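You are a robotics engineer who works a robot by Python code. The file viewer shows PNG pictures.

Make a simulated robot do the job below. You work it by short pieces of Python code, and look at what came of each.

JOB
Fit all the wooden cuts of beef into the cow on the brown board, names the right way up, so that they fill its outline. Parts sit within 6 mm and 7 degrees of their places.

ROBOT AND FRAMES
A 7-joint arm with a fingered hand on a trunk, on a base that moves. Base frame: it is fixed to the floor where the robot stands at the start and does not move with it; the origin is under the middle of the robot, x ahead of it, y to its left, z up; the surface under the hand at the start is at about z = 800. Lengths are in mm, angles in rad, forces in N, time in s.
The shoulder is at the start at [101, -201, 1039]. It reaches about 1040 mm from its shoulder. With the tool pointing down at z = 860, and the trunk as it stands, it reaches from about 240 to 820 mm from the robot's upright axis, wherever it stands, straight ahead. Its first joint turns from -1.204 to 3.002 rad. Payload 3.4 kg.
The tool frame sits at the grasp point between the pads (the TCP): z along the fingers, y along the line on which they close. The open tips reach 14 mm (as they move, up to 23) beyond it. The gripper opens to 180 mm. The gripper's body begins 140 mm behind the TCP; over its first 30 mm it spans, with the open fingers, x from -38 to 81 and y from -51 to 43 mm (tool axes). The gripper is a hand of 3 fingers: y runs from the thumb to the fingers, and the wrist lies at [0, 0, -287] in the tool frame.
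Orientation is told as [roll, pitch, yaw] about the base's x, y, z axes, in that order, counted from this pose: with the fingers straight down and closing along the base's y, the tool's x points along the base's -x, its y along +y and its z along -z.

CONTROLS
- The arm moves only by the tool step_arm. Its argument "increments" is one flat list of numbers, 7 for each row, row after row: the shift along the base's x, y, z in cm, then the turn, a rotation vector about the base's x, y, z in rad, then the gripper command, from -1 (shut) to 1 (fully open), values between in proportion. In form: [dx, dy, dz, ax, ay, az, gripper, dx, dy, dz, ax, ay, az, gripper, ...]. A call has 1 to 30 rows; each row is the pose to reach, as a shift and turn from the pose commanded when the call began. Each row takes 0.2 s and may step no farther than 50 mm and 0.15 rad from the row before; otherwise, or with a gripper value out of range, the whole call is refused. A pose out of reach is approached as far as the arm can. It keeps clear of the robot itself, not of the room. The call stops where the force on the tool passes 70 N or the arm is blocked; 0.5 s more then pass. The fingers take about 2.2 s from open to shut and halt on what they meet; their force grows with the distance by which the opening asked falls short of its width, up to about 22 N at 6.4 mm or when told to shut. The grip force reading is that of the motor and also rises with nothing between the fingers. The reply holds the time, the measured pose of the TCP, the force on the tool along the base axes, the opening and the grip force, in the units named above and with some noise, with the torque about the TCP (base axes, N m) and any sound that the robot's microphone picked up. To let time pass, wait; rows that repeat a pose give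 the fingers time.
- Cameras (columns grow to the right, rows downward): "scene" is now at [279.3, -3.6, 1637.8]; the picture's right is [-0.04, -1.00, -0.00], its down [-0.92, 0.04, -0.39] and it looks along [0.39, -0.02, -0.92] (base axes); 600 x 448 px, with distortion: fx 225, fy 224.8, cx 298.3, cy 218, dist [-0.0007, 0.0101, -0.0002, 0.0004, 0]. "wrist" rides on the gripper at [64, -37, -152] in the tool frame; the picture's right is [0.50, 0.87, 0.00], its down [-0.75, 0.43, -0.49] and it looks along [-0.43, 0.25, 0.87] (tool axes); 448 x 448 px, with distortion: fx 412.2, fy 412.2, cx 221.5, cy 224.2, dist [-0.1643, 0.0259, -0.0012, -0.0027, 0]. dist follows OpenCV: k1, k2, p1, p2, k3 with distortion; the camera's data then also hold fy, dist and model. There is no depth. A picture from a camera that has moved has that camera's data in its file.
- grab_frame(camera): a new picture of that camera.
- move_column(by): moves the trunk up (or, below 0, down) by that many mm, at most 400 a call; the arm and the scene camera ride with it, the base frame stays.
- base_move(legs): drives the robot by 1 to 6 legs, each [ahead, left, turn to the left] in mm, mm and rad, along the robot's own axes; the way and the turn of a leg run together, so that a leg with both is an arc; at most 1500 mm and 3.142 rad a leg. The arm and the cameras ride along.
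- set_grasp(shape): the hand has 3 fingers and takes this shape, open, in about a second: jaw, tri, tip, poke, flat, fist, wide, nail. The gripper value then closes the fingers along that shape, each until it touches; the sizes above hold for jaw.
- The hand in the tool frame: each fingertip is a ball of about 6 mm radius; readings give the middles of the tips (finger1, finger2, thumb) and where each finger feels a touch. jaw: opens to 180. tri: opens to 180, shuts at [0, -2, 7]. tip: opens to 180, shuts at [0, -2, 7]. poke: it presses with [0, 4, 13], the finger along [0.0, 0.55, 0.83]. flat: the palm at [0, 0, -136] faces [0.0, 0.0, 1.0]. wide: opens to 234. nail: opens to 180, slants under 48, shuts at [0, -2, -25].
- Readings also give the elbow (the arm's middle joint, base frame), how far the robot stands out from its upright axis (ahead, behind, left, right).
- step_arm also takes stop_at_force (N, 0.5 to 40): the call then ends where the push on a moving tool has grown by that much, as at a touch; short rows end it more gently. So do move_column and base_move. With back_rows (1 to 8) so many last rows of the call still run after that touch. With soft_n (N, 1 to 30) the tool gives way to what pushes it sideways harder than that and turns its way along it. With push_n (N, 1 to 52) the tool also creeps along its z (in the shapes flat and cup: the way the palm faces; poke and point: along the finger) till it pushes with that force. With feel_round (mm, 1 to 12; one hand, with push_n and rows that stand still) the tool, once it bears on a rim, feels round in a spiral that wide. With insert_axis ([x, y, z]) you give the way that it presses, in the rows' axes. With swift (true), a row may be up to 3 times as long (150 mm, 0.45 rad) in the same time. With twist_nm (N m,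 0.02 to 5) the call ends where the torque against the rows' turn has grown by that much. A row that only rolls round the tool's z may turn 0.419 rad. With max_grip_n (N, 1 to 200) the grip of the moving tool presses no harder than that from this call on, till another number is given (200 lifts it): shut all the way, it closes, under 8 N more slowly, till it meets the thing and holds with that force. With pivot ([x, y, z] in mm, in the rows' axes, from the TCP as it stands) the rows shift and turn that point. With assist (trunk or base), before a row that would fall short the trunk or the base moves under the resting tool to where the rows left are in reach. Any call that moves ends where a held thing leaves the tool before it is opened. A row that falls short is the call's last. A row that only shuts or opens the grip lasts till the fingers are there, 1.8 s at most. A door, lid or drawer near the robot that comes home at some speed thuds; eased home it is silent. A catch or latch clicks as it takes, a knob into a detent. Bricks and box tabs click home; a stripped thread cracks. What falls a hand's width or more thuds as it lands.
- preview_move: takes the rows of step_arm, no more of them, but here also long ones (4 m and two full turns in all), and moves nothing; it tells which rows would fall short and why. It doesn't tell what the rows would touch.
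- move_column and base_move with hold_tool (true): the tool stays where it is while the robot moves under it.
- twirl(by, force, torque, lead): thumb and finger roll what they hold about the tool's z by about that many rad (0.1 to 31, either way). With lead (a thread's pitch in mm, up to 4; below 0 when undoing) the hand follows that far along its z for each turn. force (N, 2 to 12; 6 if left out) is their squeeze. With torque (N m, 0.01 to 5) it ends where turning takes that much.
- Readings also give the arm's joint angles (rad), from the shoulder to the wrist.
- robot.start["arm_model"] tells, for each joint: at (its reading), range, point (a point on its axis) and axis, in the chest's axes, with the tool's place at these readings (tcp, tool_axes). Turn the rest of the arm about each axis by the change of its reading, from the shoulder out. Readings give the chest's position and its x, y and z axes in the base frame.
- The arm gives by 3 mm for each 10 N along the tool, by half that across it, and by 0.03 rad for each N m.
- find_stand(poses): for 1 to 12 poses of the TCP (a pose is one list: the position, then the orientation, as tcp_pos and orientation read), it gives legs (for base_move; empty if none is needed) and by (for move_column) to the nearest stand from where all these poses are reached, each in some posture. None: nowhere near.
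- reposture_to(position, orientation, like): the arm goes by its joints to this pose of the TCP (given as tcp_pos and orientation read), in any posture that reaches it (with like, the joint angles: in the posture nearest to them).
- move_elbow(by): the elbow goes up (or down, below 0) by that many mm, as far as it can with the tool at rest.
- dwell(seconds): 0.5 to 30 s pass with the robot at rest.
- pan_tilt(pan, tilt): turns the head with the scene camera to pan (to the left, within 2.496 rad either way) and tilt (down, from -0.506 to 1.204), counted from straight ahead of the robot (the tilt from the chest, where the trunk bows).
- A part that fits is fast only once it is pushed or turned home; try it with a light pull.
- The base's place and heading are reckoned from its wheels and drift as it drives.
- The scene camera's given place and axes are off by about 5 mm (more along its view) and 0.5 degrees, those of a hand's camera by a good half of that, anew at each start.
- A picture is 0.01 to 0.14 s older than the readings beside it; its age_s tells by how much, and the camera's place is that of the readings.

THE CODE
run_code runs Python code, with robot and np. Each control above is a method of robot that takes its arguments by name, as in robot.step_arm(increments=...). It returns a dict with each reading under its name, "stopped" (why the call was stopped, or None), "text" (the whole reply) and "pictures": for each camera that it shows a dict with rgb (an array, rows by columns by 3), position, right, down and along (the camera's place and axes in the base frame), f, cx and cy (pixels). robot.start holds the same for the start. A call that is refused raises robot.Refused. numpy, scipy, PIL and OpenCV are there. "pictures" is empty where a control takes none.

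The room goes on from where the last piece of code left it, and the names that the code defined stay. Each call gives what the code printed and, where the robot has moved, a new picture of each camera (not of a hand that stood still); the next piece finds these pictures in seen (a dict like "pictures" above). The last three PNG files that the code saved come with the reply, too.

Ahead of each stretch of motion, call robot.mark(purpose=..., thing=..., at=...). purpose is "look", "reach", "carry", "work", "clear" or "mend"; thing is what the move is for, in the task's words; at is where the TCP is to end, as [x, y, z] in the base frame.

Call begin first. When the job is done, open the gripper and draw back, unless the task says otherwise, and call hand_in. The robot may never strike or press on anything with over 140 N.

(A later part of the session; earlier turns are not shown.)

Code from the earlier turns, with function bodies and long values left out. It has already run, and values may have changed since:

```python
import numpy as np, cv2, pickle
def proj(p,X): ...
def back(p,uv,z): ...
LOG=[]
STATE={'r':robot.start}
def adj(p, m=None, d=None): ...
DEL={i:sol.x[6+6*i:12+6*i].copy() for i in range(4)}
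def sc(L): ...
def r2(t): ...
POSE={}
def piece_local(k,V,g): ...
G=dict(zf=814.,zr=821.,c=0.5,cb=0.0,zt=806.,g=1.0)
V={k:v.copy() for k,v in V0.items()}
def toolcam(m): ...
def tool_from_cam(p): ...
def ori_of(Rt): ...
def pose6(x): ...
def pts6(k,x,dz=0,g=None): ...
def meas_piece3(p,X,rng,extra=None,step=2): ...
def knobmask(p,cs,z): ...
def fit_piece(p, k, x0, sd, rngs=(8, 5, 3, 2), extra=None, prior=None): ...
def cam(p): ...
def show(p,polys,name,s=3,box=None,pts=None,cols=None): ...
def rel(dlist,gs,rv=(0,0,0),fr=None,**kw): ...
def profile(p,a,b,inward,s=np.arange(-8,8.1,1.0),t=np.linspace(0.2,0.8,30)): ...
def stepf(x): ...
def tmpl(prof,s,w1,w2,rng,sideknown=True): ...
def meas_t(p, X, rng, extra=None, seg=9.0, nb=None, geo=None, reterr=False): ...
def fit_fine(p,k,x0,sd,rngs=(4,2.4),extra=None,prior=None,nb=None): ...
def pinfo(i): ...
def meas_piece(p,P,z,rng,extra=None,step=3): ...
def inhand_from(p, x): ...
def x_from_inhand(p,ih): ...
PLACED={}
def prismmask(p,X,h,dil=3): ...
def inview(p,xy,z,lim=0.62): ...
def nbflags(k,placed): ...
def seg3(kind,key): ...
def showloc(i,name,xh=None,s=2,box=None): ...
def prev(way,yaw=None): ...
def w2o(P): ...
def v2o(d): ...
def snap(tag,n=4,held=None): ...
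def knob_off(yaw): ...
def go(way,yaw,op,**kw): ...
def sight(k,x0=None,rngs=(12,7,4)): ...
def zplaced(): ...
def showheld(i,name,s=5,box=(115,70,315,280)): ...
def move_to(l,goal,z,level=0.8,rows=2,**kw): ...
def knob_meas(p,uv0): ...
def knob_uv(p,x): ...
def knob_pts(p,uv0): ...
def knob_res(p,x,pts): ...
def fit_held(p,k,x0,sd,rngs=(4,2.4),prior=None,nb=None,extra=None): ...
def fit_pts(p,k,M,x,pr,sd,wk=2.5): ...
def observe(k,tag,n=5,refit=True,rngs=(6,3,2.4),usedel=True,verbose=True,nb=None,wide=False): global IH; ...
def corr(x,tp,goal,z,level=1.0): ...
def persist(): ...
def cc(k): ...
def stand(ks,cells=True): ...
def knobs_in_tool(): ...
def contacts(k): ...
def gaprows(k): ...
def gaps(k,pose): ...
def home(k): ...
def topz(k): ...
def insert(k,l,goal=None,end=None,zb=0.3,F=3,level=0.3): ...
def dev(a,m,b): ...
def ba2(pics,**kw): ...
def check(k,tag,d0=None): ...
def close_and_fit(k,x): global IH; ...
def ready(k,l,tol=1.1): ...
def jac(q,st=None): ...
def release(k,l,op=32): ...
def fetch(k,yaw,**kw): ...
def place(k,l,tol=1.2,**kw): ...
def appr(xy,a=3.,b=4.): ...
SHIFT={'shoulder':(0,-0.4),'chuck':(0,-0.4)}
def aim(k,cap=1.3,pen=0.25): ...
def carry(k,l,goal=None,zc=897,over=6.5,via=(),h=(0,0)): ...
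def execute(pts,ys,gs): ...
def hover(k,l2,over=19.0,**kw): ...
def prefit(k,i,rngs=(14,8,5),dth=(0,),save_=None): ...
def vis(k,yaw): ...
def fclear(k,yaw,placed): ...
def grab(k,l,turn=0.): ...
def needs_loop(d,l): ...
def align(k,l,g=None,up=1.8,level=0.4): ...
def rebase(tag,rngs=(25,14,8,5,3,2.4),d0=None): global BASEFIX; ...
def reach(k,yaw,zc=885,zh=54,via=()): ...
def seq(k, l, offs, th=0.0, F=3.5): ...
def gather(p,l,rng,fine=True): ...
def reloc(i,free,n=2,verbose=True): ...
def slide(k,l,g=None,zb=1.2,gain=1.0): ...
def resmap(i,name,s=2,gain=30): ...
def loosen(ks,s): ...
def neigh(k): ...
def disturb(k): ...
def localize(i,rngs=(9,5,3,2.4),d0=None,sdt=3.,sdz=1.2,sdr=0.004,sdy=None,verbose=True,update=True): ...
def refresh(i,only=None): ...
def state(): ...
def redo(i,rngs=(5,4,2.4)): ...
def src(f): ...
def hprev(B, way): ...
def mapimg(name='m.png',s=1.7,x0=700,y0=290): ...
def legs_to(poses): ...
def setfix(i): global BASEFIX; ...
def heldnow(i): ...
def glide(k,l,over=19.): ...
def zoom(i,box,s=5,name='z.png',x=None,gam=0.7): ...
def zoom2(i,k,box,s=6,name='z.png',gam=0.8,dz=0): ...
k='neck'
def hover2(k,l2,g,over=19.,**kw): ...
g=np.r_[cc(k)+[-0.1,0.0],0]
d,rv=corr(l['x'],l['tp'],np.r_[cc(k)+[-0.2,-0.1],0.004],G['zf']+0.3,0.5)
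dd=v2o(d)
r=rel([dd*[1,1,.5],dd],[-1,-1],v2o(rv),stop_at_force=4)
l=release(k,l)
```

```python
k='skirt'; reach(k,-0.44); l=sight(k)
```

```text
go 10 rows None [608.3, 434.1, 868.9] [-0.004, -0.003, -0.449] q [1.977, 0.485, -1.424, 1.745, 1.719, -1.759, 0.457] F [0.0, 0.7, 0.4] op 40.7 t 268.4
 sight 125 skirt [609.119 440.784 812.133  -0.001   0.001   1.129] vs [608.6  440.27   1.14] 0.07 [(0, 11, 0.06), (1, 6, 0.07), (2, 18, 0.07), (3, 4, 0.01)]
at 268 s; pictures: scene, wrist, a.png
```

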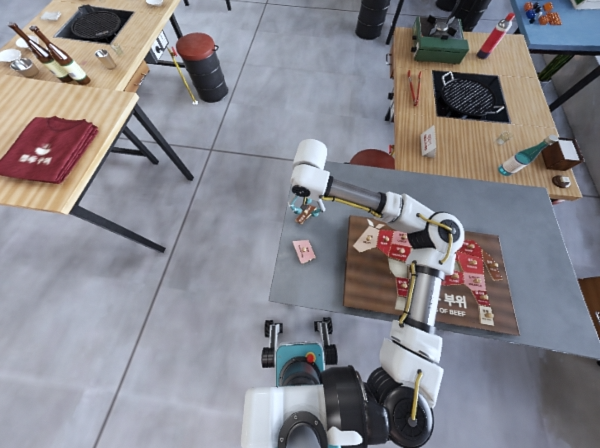

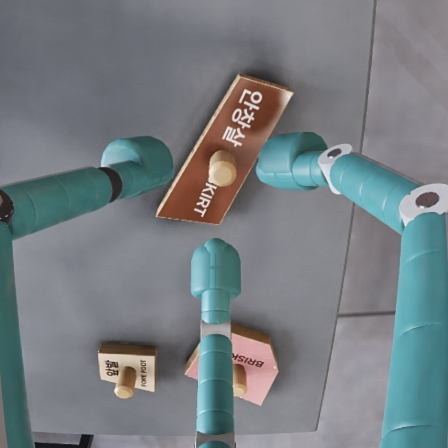

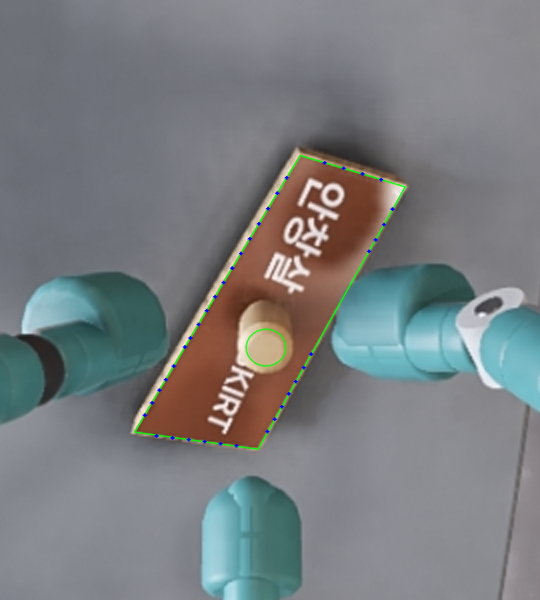

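```python
iS=len(LOG)-1; DEL.setdefault(iS,np.zeros(6))
rb=prefit('brisket',iS,dth=(0,)); rf=prefit('ffoot',iS,dth=(0,np.pi))
p=adj(LOG[iS],None,np.zeros(6)); show(p,[pts6('brisket',rb[0]),pts6('ffoot',rf[0]),pts6('ffoot',rf[1])],'a.png',s=5,box=(80,310,300,420))
for x in rf:
    c=proj(p,np.array([x[:3],x[:3]+np.r_[r2(x[5])@[20,0],0]])); print('up dir in image',(c[1]-c[0]).round(1))
STATE['bias']=(-1,-1.5); SHIFT['skirt']=(0,0.5)
l2=grab(k,l); l=hover(k,l2); print(state())
```

```text
prefit brisket 125 [772.226 464.524 813.43   -0.     -0.001  -0.448] 0.18 [(0, 3, 0.1), (1, 2, 0.01), (2, 5, 0.15), (3, 5, -0.42), (4, 6, 0.46)]
 prefit ffoot 125 [789.166 388.657 813.221   0.     -0.     -1.6  ] 0.16 [(0, 3, 0.09)]
 prefit ffoot 125 [794.267 380.063 813.269   0.      0.      1.138] 0.53 [(0, 4, -0.8), (1, 2, 1.09), (2, 3, -0.08), (3, 3, 0.58)]
up dir in image [-25.7  -2.5]
up dir in image [23.4  8.5]
 grab None [606.3, 439.6, 828.9] op 10.6 grip 5.8 F [0.1, 0.2, 0.9] [[8.6, 5.1, 6.5], [-9.0, 6.6, 8.0], [-0.4, -11.8, 6.7]] t 271.2
 gripped 126 knob in tool [-2.03 -0.37 17.39] moved [ 0.781 -0.082  0.842  0.003  0.003  0.043] 0.12 0.11 [(0, 4, 0.03), (1, 6, 0.03), (2, 14, 0.1), (3, 4, -0.03)]
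 aim [-0.39  0.5 ] -0.0064 {'flank': 1.0, 'navel': 0.94, 'round': 1.17, 'tender': 0.94}
 go 17 rows None [542.0, -99.9, 878.9] [-0.001, 0.0, -1.623] q [1.997, 1.691, -1.318, 2.103, 1.758, -1.92, 0.792] F [1.2, -0.2, -0.3] op 10.4 t 275.2
 inhand change [-0.78  0.05  0.42] [ 0.032 -0.006 -0.05 ] 0.09 0.17 [(0, 4, 0.05), (1, 6, 0.07), (2, 13, 0.15), (3, 5, -0.06)] sd [0.0577 0.0705 0.1611 0.0017]
 loc 127 d [-0.2 -0.2 -0.8] [ 4. -1.  1.] sd [0.09 0.07 0.13] {'in': (8, 0.24), 'brd': (52, 0.38), 'pl': (211, 0.11)} {'knuckle': [0.0, -0.3], 'ribeye': [-0.0, 0.8], 'rump': [0.4, -0.3], 'strip': [0.3, -1.4]}
 >> piece-cell [0.95 0.97] bottom over floor 32.42 tilt [ 0.041 -0.008] th -0.0602 tool [ 0.002  0.003 -1.618] in tool [-2.  -1.1 17. ]
 hover err [-1.62 -0.76] offset [3.  1.2]
{'head': [-0.7, 0.5, -1.0], 'knuckle': [0.8, 0.1, 0.5], 'tail': [0.2, 0.1, 0.2], 'round': [-0.7, 0.0, 0.5], 'flank': [-0.6, 0.2, -0.0], 'navel': [0.1, -0.2, -0.9], 'shoulder': [0.3, -0.0, 0.4], 'chuck': [-0.3, -0.9, 0.9], 'fshank': [0.3, 0.2, 0.8], 'tender': [-0.6, -0.2, -0.7], 'strip': [0.3, 0.5, 0.0], 'point': [0.7, -1.3, -0.8], 'ribeye': [0.2, -0.3, 0.2], 'hfoot': [-0.2, 0.0, 0.9], 'hshank': [1.3, 1.2, 0.0], 'rump': [-0.2, 0.3, -0.8], 'neck': [-0.2, -0.8, 0.4]}
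None
at 275 s; pictures: scene, wrist, a.png, w.png
```

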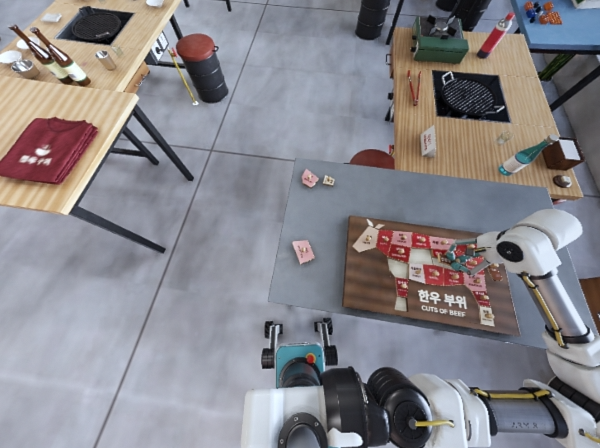

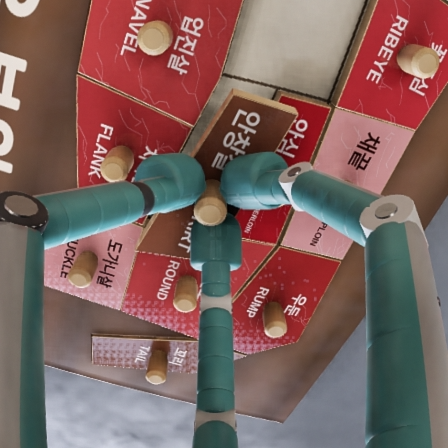

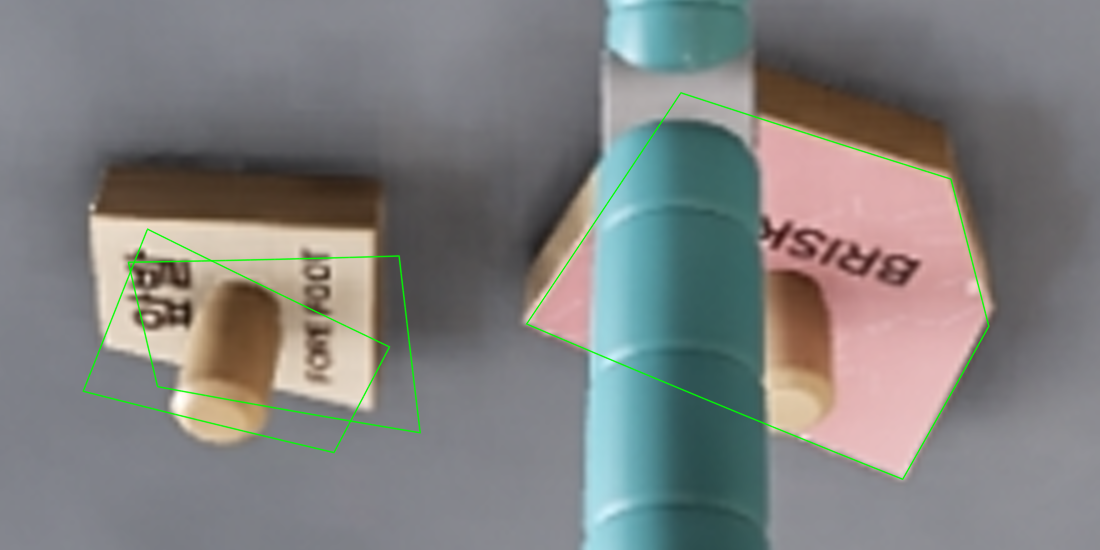

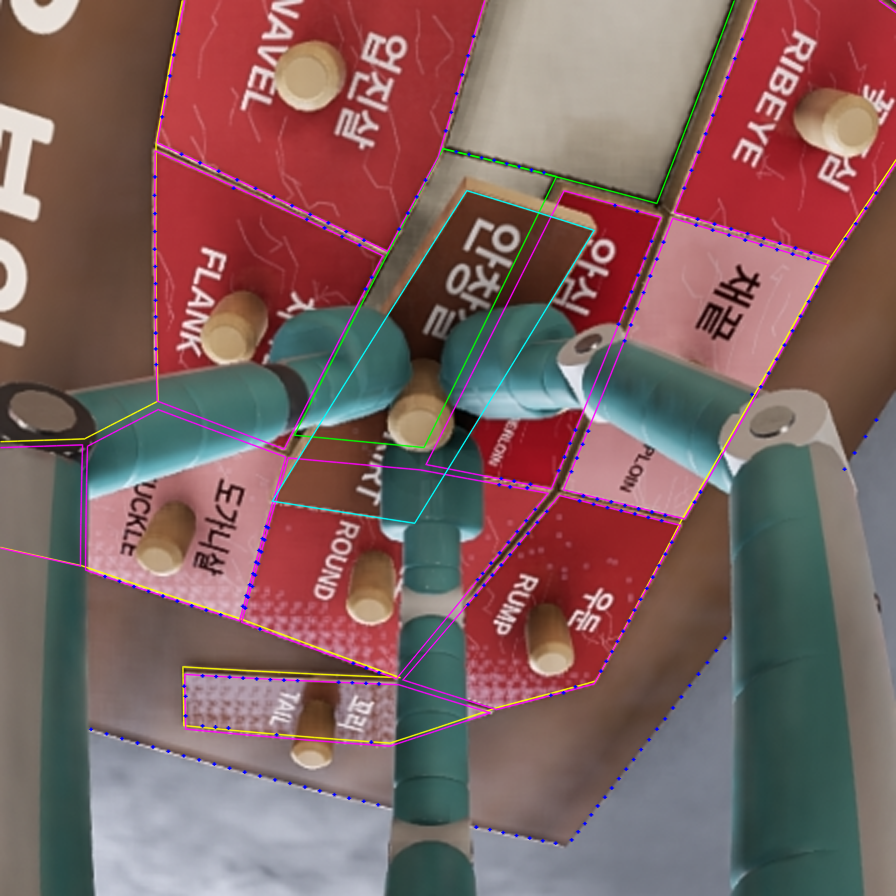

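```python
g=aim(k); print((g[:2]-cc(k)).round(2),g[2],gaps(k,g))
d,rv=corr(l['x'],l['tp'],g,zplaced()+2.0,0.8); dd=v2o(d); h=v2o(np.r_[appr(g,2,2.5),0])*needs_loop(d,l); print(d,rv,h)
ds=[dd*[1,1,0.2]+h,dd*[1,1,.65]+h*0.3,dd] if h.any() else [dd*[.85,.85,0.4],dd]
r=rel(ds,[-1]*len(ds),v2o(rv)); print(r['stopped'],r['contact_force'],r['touch'],r['time_s'])
l=observe(k,k+'_low'); print(gaps(k,np.r_[l['x'][:2],l['x'][5]])); showheld(len(LOG)-1,'w1.png',s=3,box=(90,60,330,300))
```

```text
[-0.44  0.5 ] -0.006560092854297808 {'flank': 0.98, 'navel': 0.86, 'round': 1.36, 'tender': 0.86}
[ -1.37385371   0.04163676 -18.36911274] [-0.03254438  0.00647529  0.05365813] [0. 0. 0.]
None [-0.5, 0.4, -1.0] [[5.3, 1.9, 6.9], [-6.2, 3.4, 7.8], [-0.4, -7.6, 7.9]] 276.1
 inhand change [ 0.02  0.07 -0.02] [-0.005  0.003  0.004] 0.1 0.19 [(0, 4, 0.07), (1, 6, 0.0), (2, 13, 0.13), (3, 5, -0.04)] sd [0.0584 0.0711 0.16   0.0017]
 loc 128 d [-1.9 -1.3 -0.2] [ 1. -1. -1.] sd [0.06 0.05 0.12] {'in': (7, 0.13), 'brd': (48, 0.26), 'pl': (187, 0.09)} {}
 >> piece-cell [-0.16  0.32] bottom over floor 13.66 tilt [0.001 0.006] th 0.0004 tool [-0.007 -0.032 -1.561] in tool [-1.9 -1.1 17. ]
{'flank': 1.53, 'navel': 0.82, 'round': 1.16, 'tender': 0.33}
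at 276 s; pictures: scene, wrist, w1.png
```

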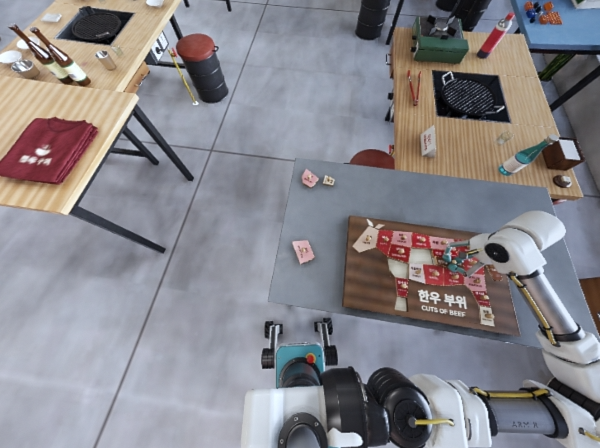

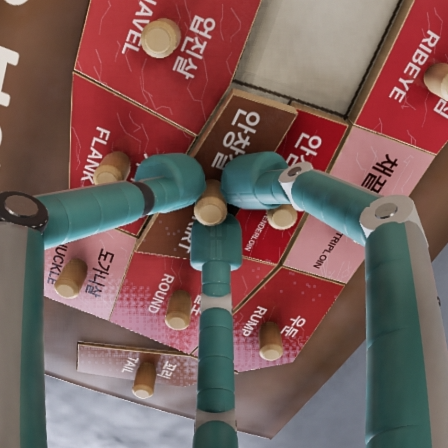

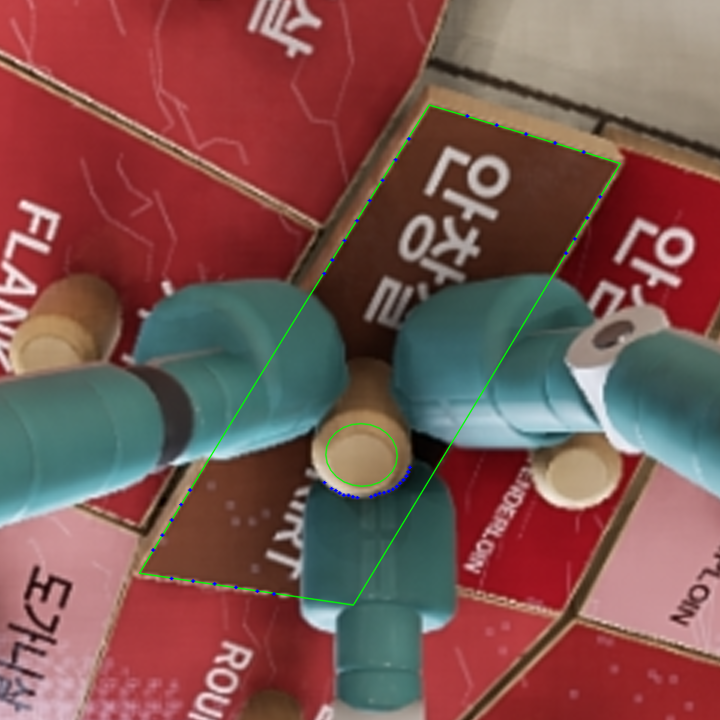

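```python
g=np.r_[cc(k)+[-0.3,0.3],-0.002]; l=insert(k,l,goal=g,end=g,zb=0.0,level=0); disturb(k); print(STATE['r']['touch'])
```

```text
insert [ -0.07  -0.03 -13.66] [-0.     -0.     -0.0024]  F [0.3, 0.4, -0.7] T [-0.01, 0.01, -0.02] op 10.2 5.4 t 277.3
 inhand change [ 0.01 -0.01 -0.06] [0.    0.001 0.   ] 0.1 0.22 [(0, 4, 0.12), (1, 6, 0.01), (2, 13, 0.23), (3, 5, -0.05)] sd [0.0593 0.0723 0.1617 0.0017]
 loc 129 d [-2.2 -0.4  1.2] [ 2. -1.  3.] sd [0.06 0.07 0.11] {'brd': (38, 0.17), 'pl': (186, 0.09)} {}
 >> piece-cell [0.3  0.21] bottom over floor 1.35 tilt [0.001 0.007] th -0.0001 tool [-0.007 -0.032 -1.562] in tool [-1.9 -1.1 17. ]
 gaps {'flank': 1.83, 'navel': 1.32, 'round': 0.9, 'tender': -0.09} off home [ 0.6  -0.09]
[[4.7, 2.4, 6.6], [-6.4, 2.9, 7.4], [-0.9, -7.8, 6.6]]
at 277 s; pictures: scene, wrist, w1.png
```

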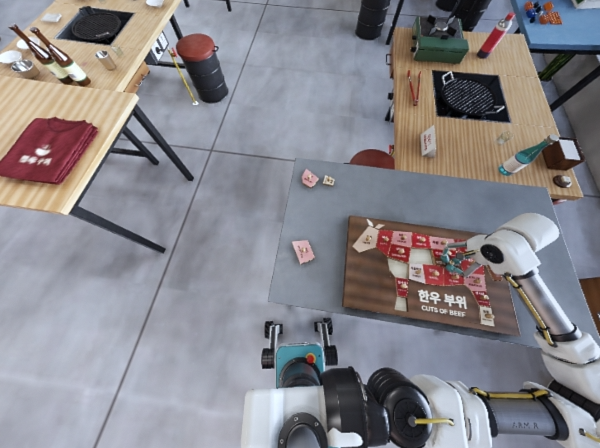

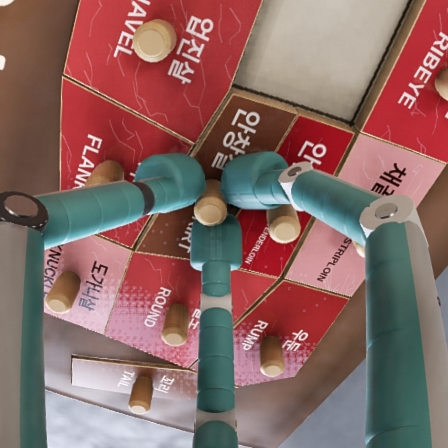

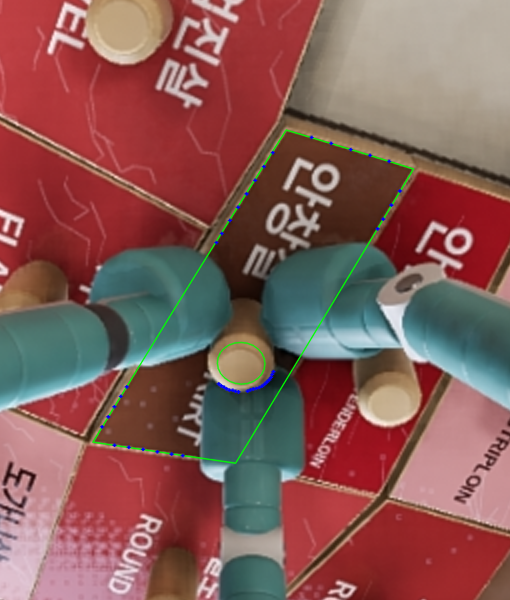

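```python
SHIFT.pop('skirt'); l=release(k,l,op=26); print(state())
for j in ['srib','brisket','ffoot']:
    g=aim(j); print(j,(g[:2]-cc(j)).round(2),round(g[2],4),gaps(j,g),gaps(j,np.r_[cc(j),0]))
print([(round(float(y),2),round(float(vis('srib',y)),2),round(float(fclear('srib',y,PLACED)),1)) for y in np.arange(-2.2,1.2,0.15)])
```

```text
release None [540.7, -97.0, 868.8] F [0.1, 0.0, 0.0] op 30.1 None t 279.4
 loc 130 d [-2.3 -1.2  0.4] [ 2. -2.  2.] sd [0.17 0.18 0.19] {'brd': (54, 0.26), 'pl': (202, 0.1)} {'hshank': [-0.5, -0.1], 'tail': [0.4, 0.3]}
 == placed skirt [ 0.52 -0.03] -0.0063 0.15 [(0, 9, 0.18), (1, 5, 0.2), (2, 11, 0.15), (3, 4, 0.06)] free fit z -1.52 tilt [-0.006  0.002] {'flank': 1.7, 'navel': 1.72, 'round': 0.6, 'tender': -0.01}
{'head': [-0.7, 0.5, -1.0], 'knuckle': [0.6, 0.3, 0.2], 'tail': [0.2, 0.2, -0.2], 'round': [-0.8, -0.0, 0.3], 'flank': [-0.5, -0.1, 0.3], 'navel': [0.2, -0.3, -0.5], 'shoulder': [0.3, -0.0, 0.4], 'chuck': [-0.3, -0.9, 0.9], 'fshank': [0.3, 0.2, 0.8], 'tender': [-0.5, -0.4, -0.6], 'strip': [0.4, 0.5, 0.1], 'point': [0.7, -1.3, -0.8], 'ribeye': [0.3, -0.3, 0.2], 'hfoot': [-0.2, 0.0, 0.9], 'hshank': [0.9, 1.1, 0.0], 'rump': [-0.2, 0.2, -0.8], 'neck': [-0.2, -0.8, 0.4], 'skirt': [0.5, -0.0, -0.6]}
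None
srib [0.35 0.  ] -0.0016 {'navel': 1.19, 'point': 0.89, 'ribeye': 0.89, 'shoulder': 0.89, 'skirt': 1.2, 'tender': 1.23} {'navel': 0.86, 'point': 0.47, 'ribeye': 1.29, 'shoulder': 0.99, 'skirt': 1.24, 'tender': 1.32}
brisket [ 0.38 -0.58] 0.0041 {'fshank': 1.05, 'point': 1.55, 'shoulder': 1.05, 'wall': 1.05} {'fshank': 0.61, 'point': 2.28, 'shoulder': 1.29, 'wall': 0.55}
ffoot [0. 0.] 0.0 {'fshank': 1.32, 'wall': 0.55} {'fshank': 1.32, 'wall': 0.55}
[(-2.2, 0.36, 15.6), (-2.05, 0.36, 18.0), (-1.9, 0.37, 21.0), (-1.75, 0.38, 22.5), (-1.6, 0.4, 23.2), (-1.45, 0.43, 24.9), (-1.3, 0.56, 27.3), (-1.15, 0.64, 24.3), (-1.0, 0.67, 20.9), (-0.85, 0.49, 17.9), (-0.7, 0.37, 15.6), (-0.55, 0.37, 14.1), (-0.4, 0.38, 13.6), (-0.25, 0.4, 14.1), (-0.1, 0.41, 15.7), (0.05, 0.54, 18.1), (0.2, 0.76, 21.1), (0.35, 0.63, 22.5), (0.5, 0.55, 23.3), (0.65, 0.39, 25.0), (0.8, 0.38, 27.4), (0.95, 0.38, 24.2), (1.1, 0.36, 20.8)]
at 279 s; pictures: scene, wrist, b.png
```

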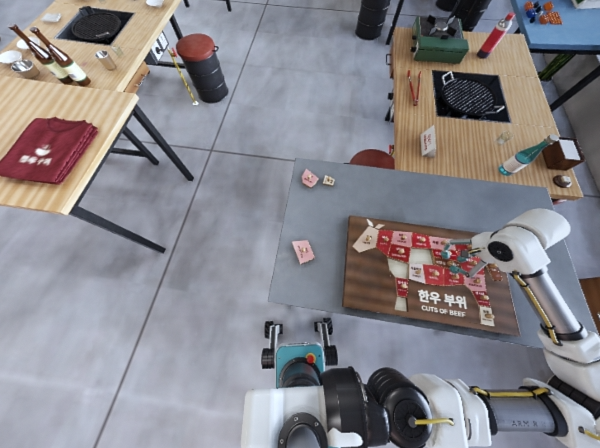

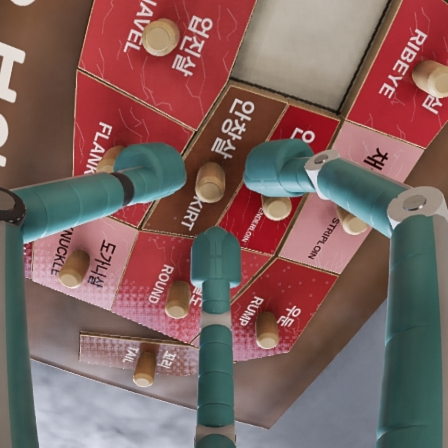

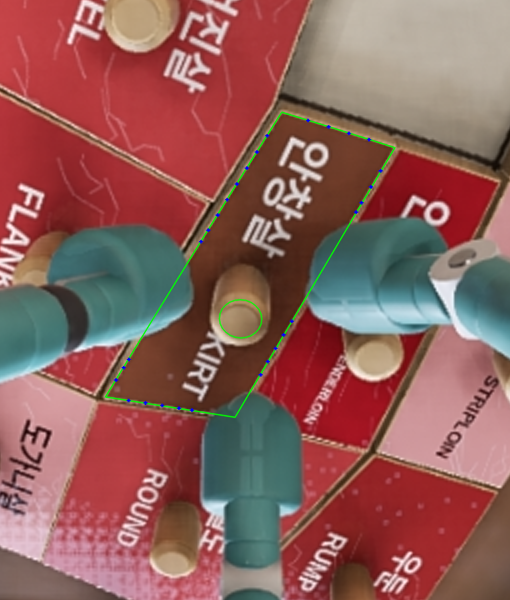

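```python
k='srib'; reach(k,-1.6); l=sight(k)
```

```text
go 14 rows None [462.4, 406.2, 868.0] [-0.005, 0.002, -1.605] q [2.068, 0.595, -1.428, 2.217, 1.876, -1.672, 1.981] F [-0.4, 0.5, -0.4] op 42.0 t 282.7
 sight 131 srib [462.299 408.972 814.086  -0.      0.     -1.131] vs [460.61 409.12  -1.13] 0.06 [(0, 13, -0.04), (1, 1, -0.04), (2, 18, -0.02), (3, 3, -0.06)]
at 283 s; pictures: scene, wrist, a.png
```

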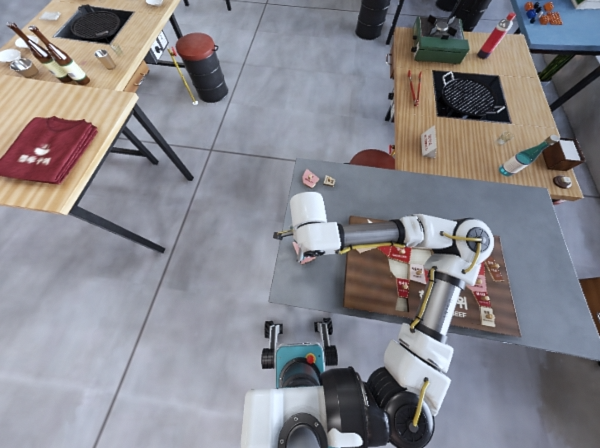

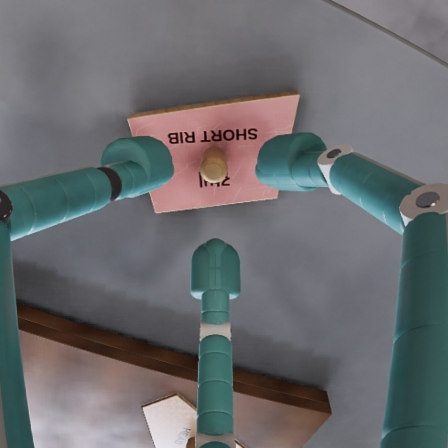

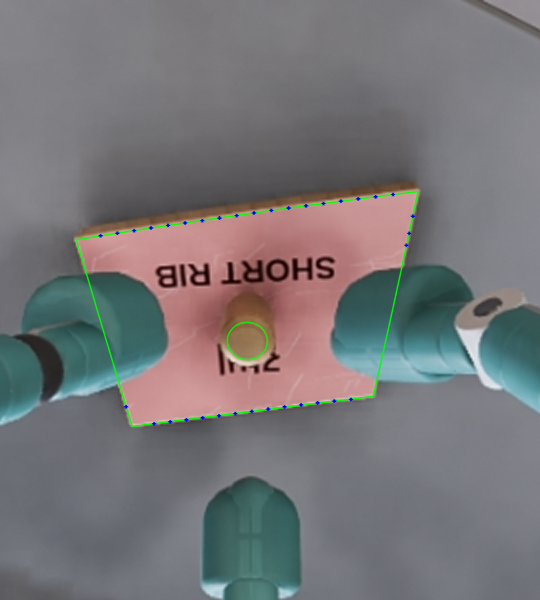

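```python
STATE['bias']=(-1.8,-1.5)
l2=grab(k,l); l=hover(k,l2,over=22); print(state())
```

```text
grab None [456.7, 406.9, 830.9] op 9.5 grip 8.7 F [0.3, -0.3, 1.0] [[9.4, 5.0, 6.7], [-10.3, 5.7, 7.1], [0.0, -7.2, 6.1]] t 285.6
 gripped 132 knob in tool [-1.01  3.44 17.34] moved [-0.287  0.385 -0.877 -0.005  0.008  0.004] 0.13 0.11 [(0, 8, -0.01), (1, 6, -0.17), (2, 23, 0.17), (3, 7, -0.14)]
 aim [0.35 0.  ] -0.0016 {'navel': 1.19, 'point': 0.89, 'ribeye': 0.89, 'shoulder': 0.89, 'skirt': 1.2, 'tender': 1.23}
 go 14 rows None [546.1, -7.8, 878.7] [0.006, -0.006, -0.48] q [1.916, 1.56, -1.232, 2.208, 1.808, -1.888, -0.108] F [0.7, -0.2, 0.0] op 8.7 t 289.0
 inhand change [ 0.55  0.57 -0.36] [-0.009  0.01  -0.018] 0.22 0.15 [(0, 9, 0.11), (1, 7, -0.32), (2, 23, 0.26), (3, 7, -0.13)] sd [0.0973 0.0391 0.164  0.0017]
 loc 133 d [-1.  -1.1  0.1] [ 0. -2. -1.] sd [0.12 0.12 0.13] {'base': (4, 0.28), 'rimfar': (12, 1.55), 'brd': (33, 0.11), 'pl': (162, 0.09)} {'chuck': [-0.0, 0.5], 'shoulder': [0.1, 0.3]}
 >> piece-cell [5.65 4.49] bottom over floor 31.95 tilt [-0.013 -0.006] th -0.0207 tool [ 0.006 -0.007 -0.476] in tool [-1.2  4.2 17.7]
 hover err [2.62 2.74] offset [2.7 1.8]
{'head': [-0.7, 0.5, -1.0], 'knuckle': [0.6, 0.3, 0.2], 'tail': [0.2, 0.2, -0.2], 'round': [-0.8, -0.0, 0.3], 'flank': [-0.6, 0.0, 0.4], 'navel': [0.2, -0.2, -0.7], 'shoulder': [0.5, 0.3, 0.6], 'chuck': [-0.4, -0.4, 0.9], 'fshank': [0.3, 0.2, 0.8], 'tender': [-0.4, -0.4, -0.6], 'strip': [0.3, 0.6, 0.2], 'point': [0.7, -1.4, -1.5], 'ribeye': [0.3, -0.5, 0.1], 'hfoot': [-0.2, 0.0, 0.9], 'hshank': [0.9, 1.1, 0.0], 'rump': [-0.2, 0.2, -0.8], 'neck': [-0.3, -0.9, 0.7], 'skirt': [0.5, -0.1, -0.7]}
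None
at 289 s; pictures: scene, wrist, w.png
```

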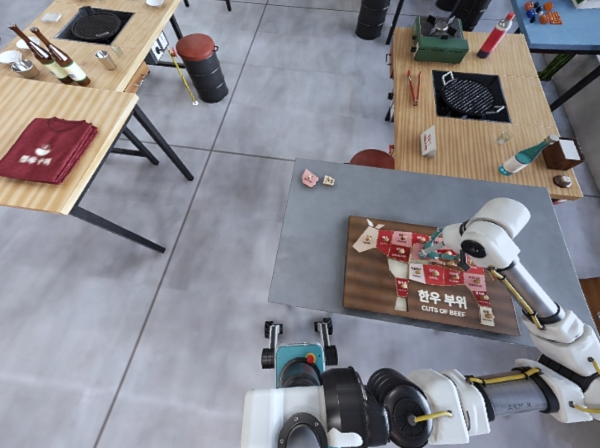

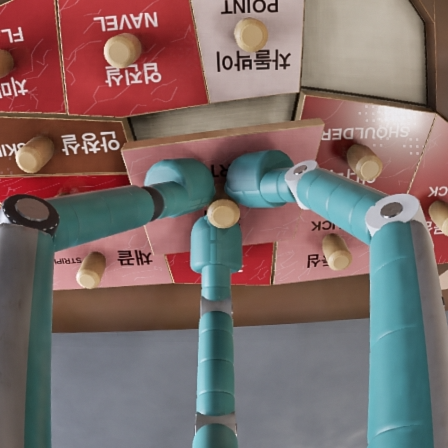

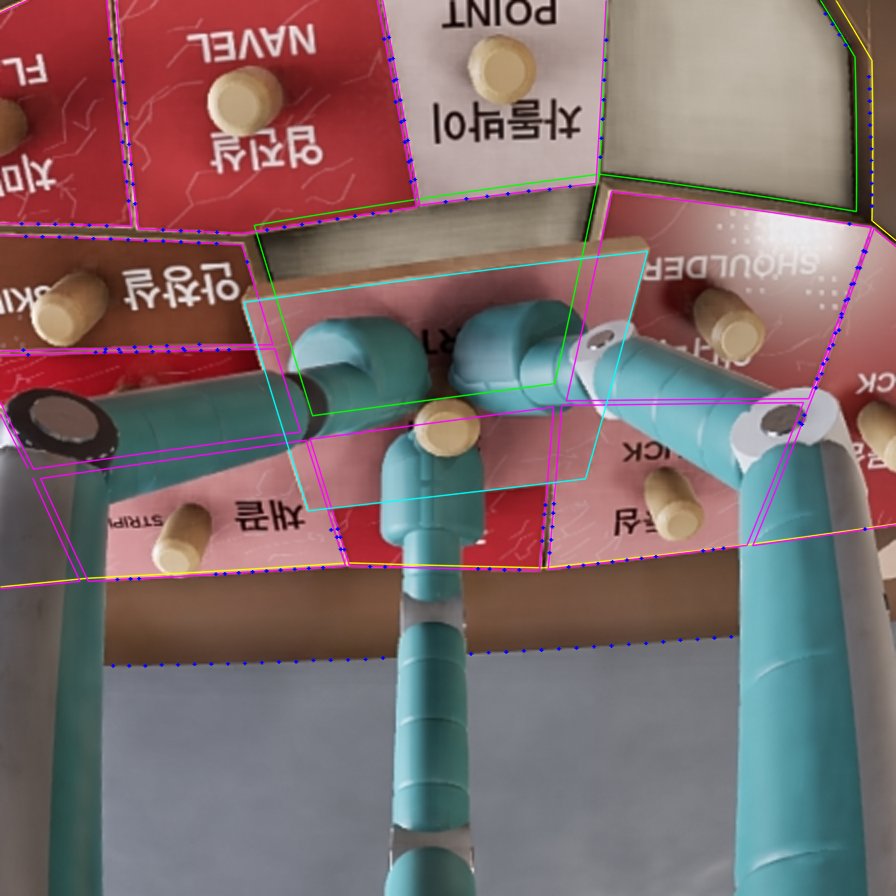

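```python
print(STATE['r']['fingertips'],STATE['r']['touch'],STATE['r']['grip_force'])
l=align(k,l,up=2.2); showheld(len(LOG)-1,'w1.png',s=3,box=(100,80,340,300)); print(STATE['r']['fingertips'],STATE['r']['touch'])
```

```text
[[9.7, 7.1, 7.1], [-10.5, 7.4, 7.1], [-0.8, -7.5, 7.0]] [[6.7, 5.6, 7.0], [-7.0, 5.7, 7.2], [-0.7, -2.6, 7.4]] 8.1
 align 2 [ -5.5   -4.38 -17.65] [0.     0.     0.0148] None F [0.0, 0.1, 0.4] t 289.9
 inhand change [-0.33  0.14  0.45] [ 0.001 -0.001  0.016] 0.31 0.1 [(0, 8, -0.02), (1, 7, -0.06), (2, 22, -0.75), (3, 7, -0.04)] sd [0.1101 0.039  0.1723 0.0019]
 loc 134 d [-1.6  0.  -0.3] [-2. -2. -1.] sd [0.08 0.07 0.11] {'base': (4, 1.36), 'brd': (32, 0.07), 'pl': (150, 0.11)} {}
 >> piece-cell [-1.19 -1.39] bottom over floor 15.21 tilt [-0.013 -0.006] th 0.012 tool [ 0.005 -0.007 -0.46 ] in tool [-0.9  4.2 17.2]
 gaps {'navel': -0.58, 'point': -1.58, 'ribeye': 2.29, 'shoulder': 3.08, 'skirt': -0.12, 'tender': 0.34} off aim [-1.36 -1.39]
[[9.7, 7.1, 7.1], [-10.5, 7.4, 7.1], [-0.8, -7.5, 7.0]] [[6.6, 6.6, 6.9], [-7.2, 5.7, 6.9], [-0.7, -3.1, 6.9]]
at 290 s; pictures: scene, wrist, w1.png
```

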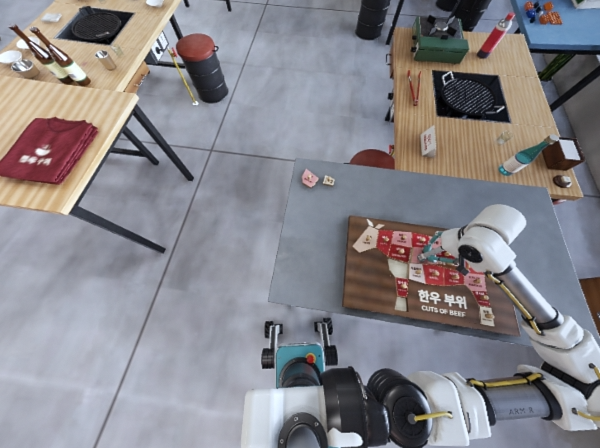

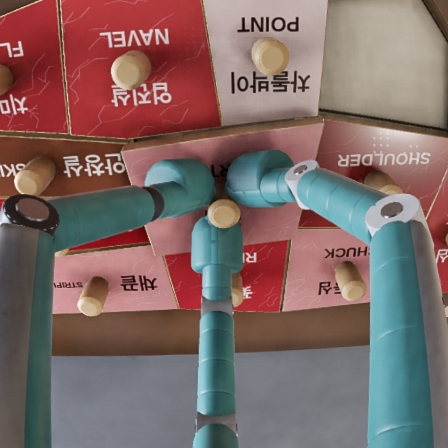

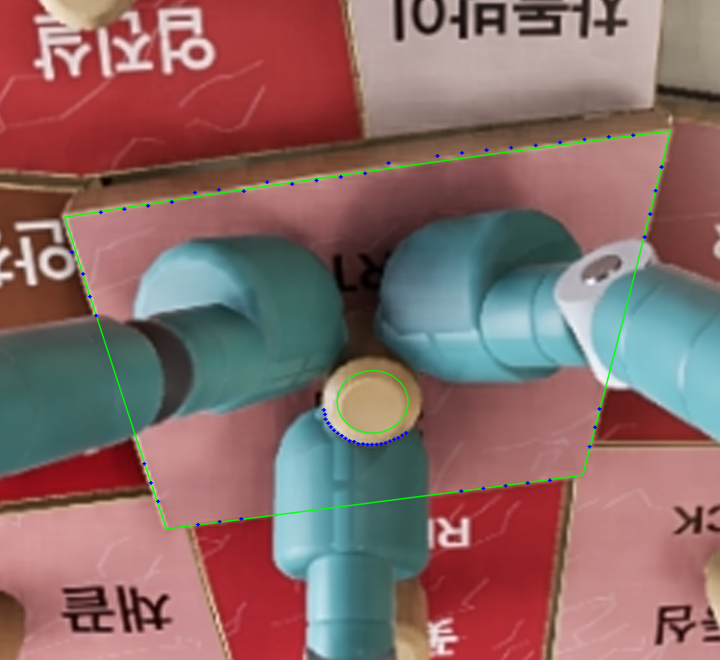

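```python
l=align(k,l,up=1.6); showheld(len(LOG)-1,'w1.png',s=3,box=(100,80,340,300))
```

```text
align 1 [ 1.17  1.6  -1.51] [ 0.      0.     -0.0188] None F [1.2, -0.3, -0.6] t 290.4
 inhand change [ 0.26  0.02 -0.37] [ 0.     0.    -0.003] 0.19 0.2 [(0, 9, 0.05), (1, 6, -0.23), (2, 23, 0.25), (3, 7, -0.08)] sd [0.0907 0.0381 0.1528 0.0017]
 loc 135 d [-1.4 -0.7 -0.7] [-2. -1. -1.] sd [0.08 0.07 0.1 ] {'base': (5, 1.1), 'brd': (31, 0.11), 'pl': (149, 0.13)} {}
 >> piece-cell [0.59 1.18] bottom over floor 13.7 tilt [-0.014 -0.003] th -0.0084 tool [ 0.003 -0.005 -0.477] in tool [-1.1  4.3 17.6]
 gaps {'navel': 1.47, 'point': 1.53, 'ribeye': 0.04, 'shoulder': -0.04, 'skirt': 2.48, 'tender': 2.31} off aim [0.48 1.18]
at 290 s; pictures: scene, wrist, w1.png
```

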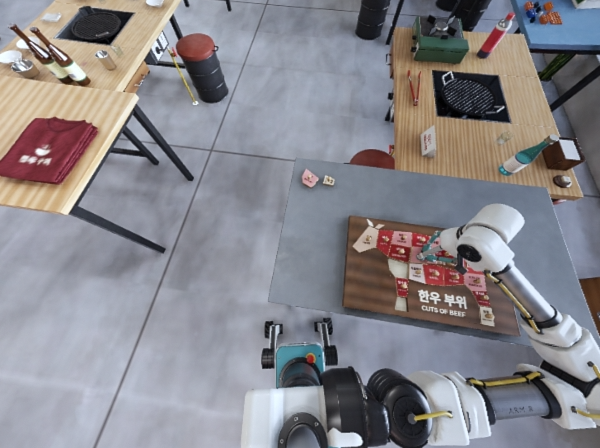

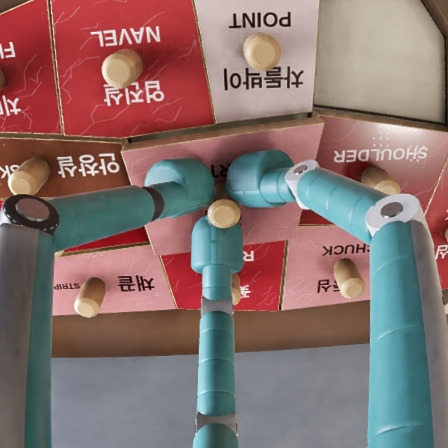

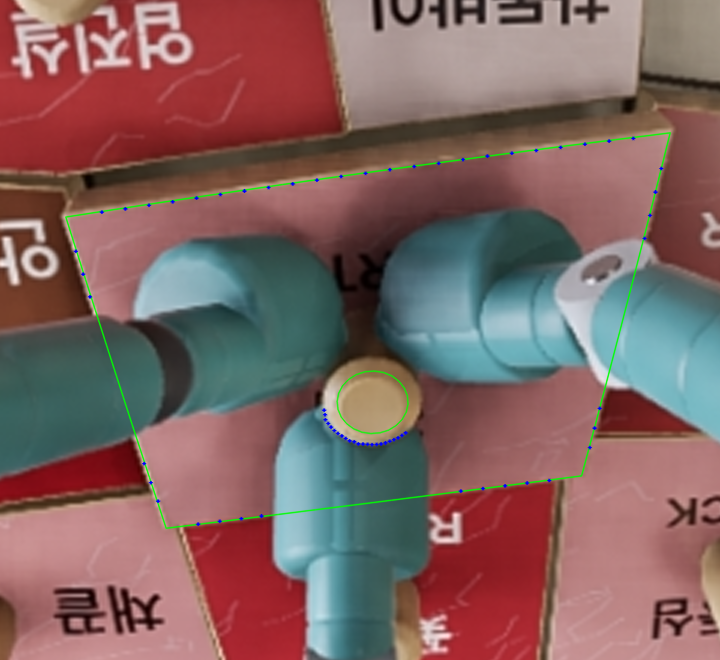

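```python
g=np.r_[cc(k)+[0.2,0.35],-0.006]; l=insert(k,l,goal=g,end=g,zb=0.0,level=0); disturb(k); print(STATE['r']['touch'])
```

```text
insert [ -0.42  -0.67 -13.7 ] [0.     0.     0.0024]  F [0.1, -0.1, -0.2] T [0.01, 0.03, 0.02] op 8.6 8.1 t 291.6
 inhand change [ 0.27  0.1  -0.08] [ 0.009 -0.02   0.005] 0.07 0.13 [(0, 8, -0.05), (1, 6, -0.02), (2, 23, 0.02), (3, 7, -0.01)] sd [0.0875 0.039  0.1522 0.0017]
 loc 136 d [-1.2 -0.4 -0.1] [-4. -3. -1.] sd [0.09 0.06 0.13] {'brd': (30, 0.22), 'pl': (147, 0.14)} {}
 >> piece-cell [ 1.  -0.1] bottom over floor 1.13 tilt [-0.005 -0.025] th -0.0025 tool [ 0.003 -0.007 -0.477] in tool [-1.3  4.5 17.7]
 gaps {'navel': 1.67, 'point': 1.36, 'ribeye': 0.1, 'shoulder': 1.44, 'skirt': 1.04, 'tender': 1.05} off home [ 0.8  -0.45]
[[6.1, 5.9, 6.3], [-7.0, 6.2, 6.8], [-0.6, -2.6, 7.6]]
at 292 s; pictures: scene, wrist, w1.png
```

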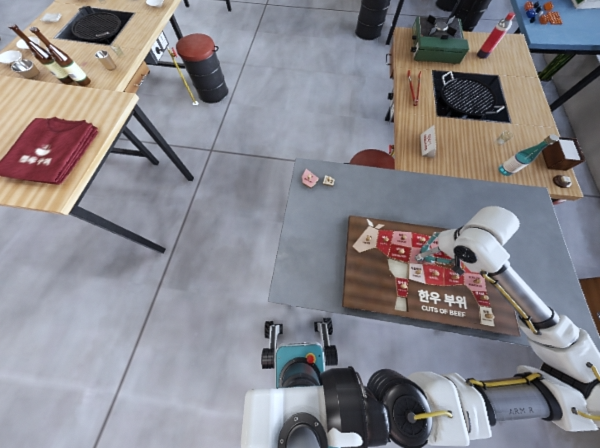

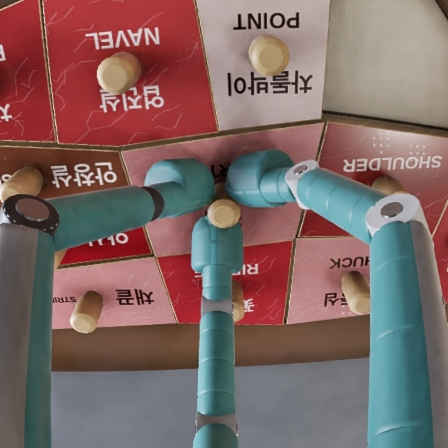

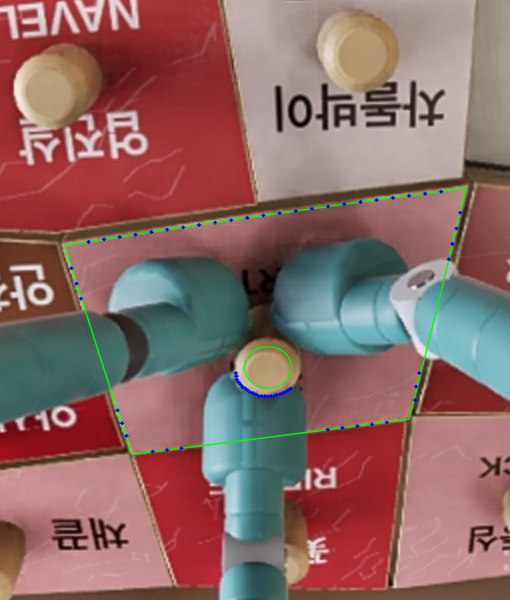

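```python
l=release(k,l,op=33); print(state()); assert np.linalg.norm(PLACED[k][:2]-cc(k))<2.5
POSE['brisket']=np.r_[rb[0][:2],rb[0][5]]
p=adj(LOG[iS],None,np.zeros(6)); uv=(np.array([(93,213),(375,230),(372,409),(104,345)])+.5)/5-.5+[80,310]
Q=back(p,uv,G['zt'])[:,:2]; Pl=piece_local('ffoot',V,G['g']); print(Q.round(1),Pl.round(1))
best=None
for fl in (1,-1):
  for s in range(4):
    q=np.roll(Q[::fl],s,0); a=Pl-Pl.mean(0); b=q-q.mean(0); th=np.arctan2((a[:,0]*b[:,1]-a[:,1]*b[:,0]).sum(),(a*b).sum()); t=q.mean(0)-r2(th)@Pl.mean(0); e=np.linalg.norm(Pl@r2(th).T+t-q,axis=1)
    if best is None or e.max()<best[0].max(): best=(e,t,th)
print(best); POSE['ffoot']=np.r_[best[1],best[2]]
k='brisket'; reach(k,-0.78); l=sight(k)
```

```text
release None [541.8, -13.1, 868.5] F [-0.1, -0.7, 0.0] op 37.3 None t 293.6
 loc 137 d [-1.5 -0.  -0.6] [ 1. -0.  0.] sd [0.17 0.18 0.14] {'base': (6, 0.27), 'brd': (38, 0.52), 'pl': (178, 0.1)} {'point': [1.2, 0.2], 'ribeye': [-0.4, 0.2], 'shoulder': [-0.5, 0.3]}
 == placed srib [0.86 0.03] 0.0042 0.09 [(0, 13, -0.11), (1, 3, 0.09), (2, 16, -0.06), (3, 3, 0.15)] free fit z -0.55 tilt [-0.004 -0.008] {'navel': 1.52, 'point': -0.32, 'ribeye': -0.19, 'shoulder': 1.8, 'skirt': 1.04, 'tender': 1.25}
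{'head': [-0.7, 0.5, -1.0], 'knuckle': [0.6, 0.3, 0.2], 'tail': [0.2, 0.2, -0.2], 'round': [-0.8, -0.0, 0.3], 'flank': [-0.4, 0.0, 0.3], 'navel': [0.3, -0.2, -0.9], 'shoulder': [0.1, 0.8, 0.1], 'chuck': [-0.9, -0.2, 1.1], 'fshank': [0.3, 0.2, 0.8], 'tender': [-0.5, -0.4, -0.4], 'strip': [0.3, 0.6, 0.2], 'point': [2.0, -1.0, -1.5], 'ribeye': [-0.2, -0.4, -0.0], 'hfoot': [-0.2, 0.0, 0.9], 'hshank': [0.9, 1.1, 0.0], 'rump': [-0.3, 0.2, -0.5], 'neck': [-0.3, -0.8, 0.6], 'skirt': [0.7, -0.1, -0.5], 'srib': [0.9, 0.0, 0.4]}
None
[[764.3 361.1]
 [763.2 403.1]
 [805.  402.1]
 [794.4 360. ]] [[ 20.5  14.9]
 [ 23.6 -14.1]
 [-17.3 -21.2]
 [-21.6  20.4]]
(array([0.67631158, 0.60159891, 0.29352143, 0.50475675]), array([781.87642339, 382.87027833]), np.float64(-1.7042031848054822))
 go 14 rows None [769.9, 459.0, 868.8] [0.001, 0.005, -0.78] q [1.97, 0.164, -1.428, 0.888, 1.56, -1.768, 0.241] F [-1.5, -0.3, 0.3] op 42.0 t 297.0
 sight 138 brisket [774.527 465.717 815.332  -0.      0.001  -0.446] vs [772.23 464.52  -0.45] 0.11 [(0, 13, -0.08), (1, 3, -0.1), (2, 7, 0.12), (3, 3, -0.44), (4, 2, 0.11)]
at 297 s; pictures: scene, wrist, b.png, a.png
```

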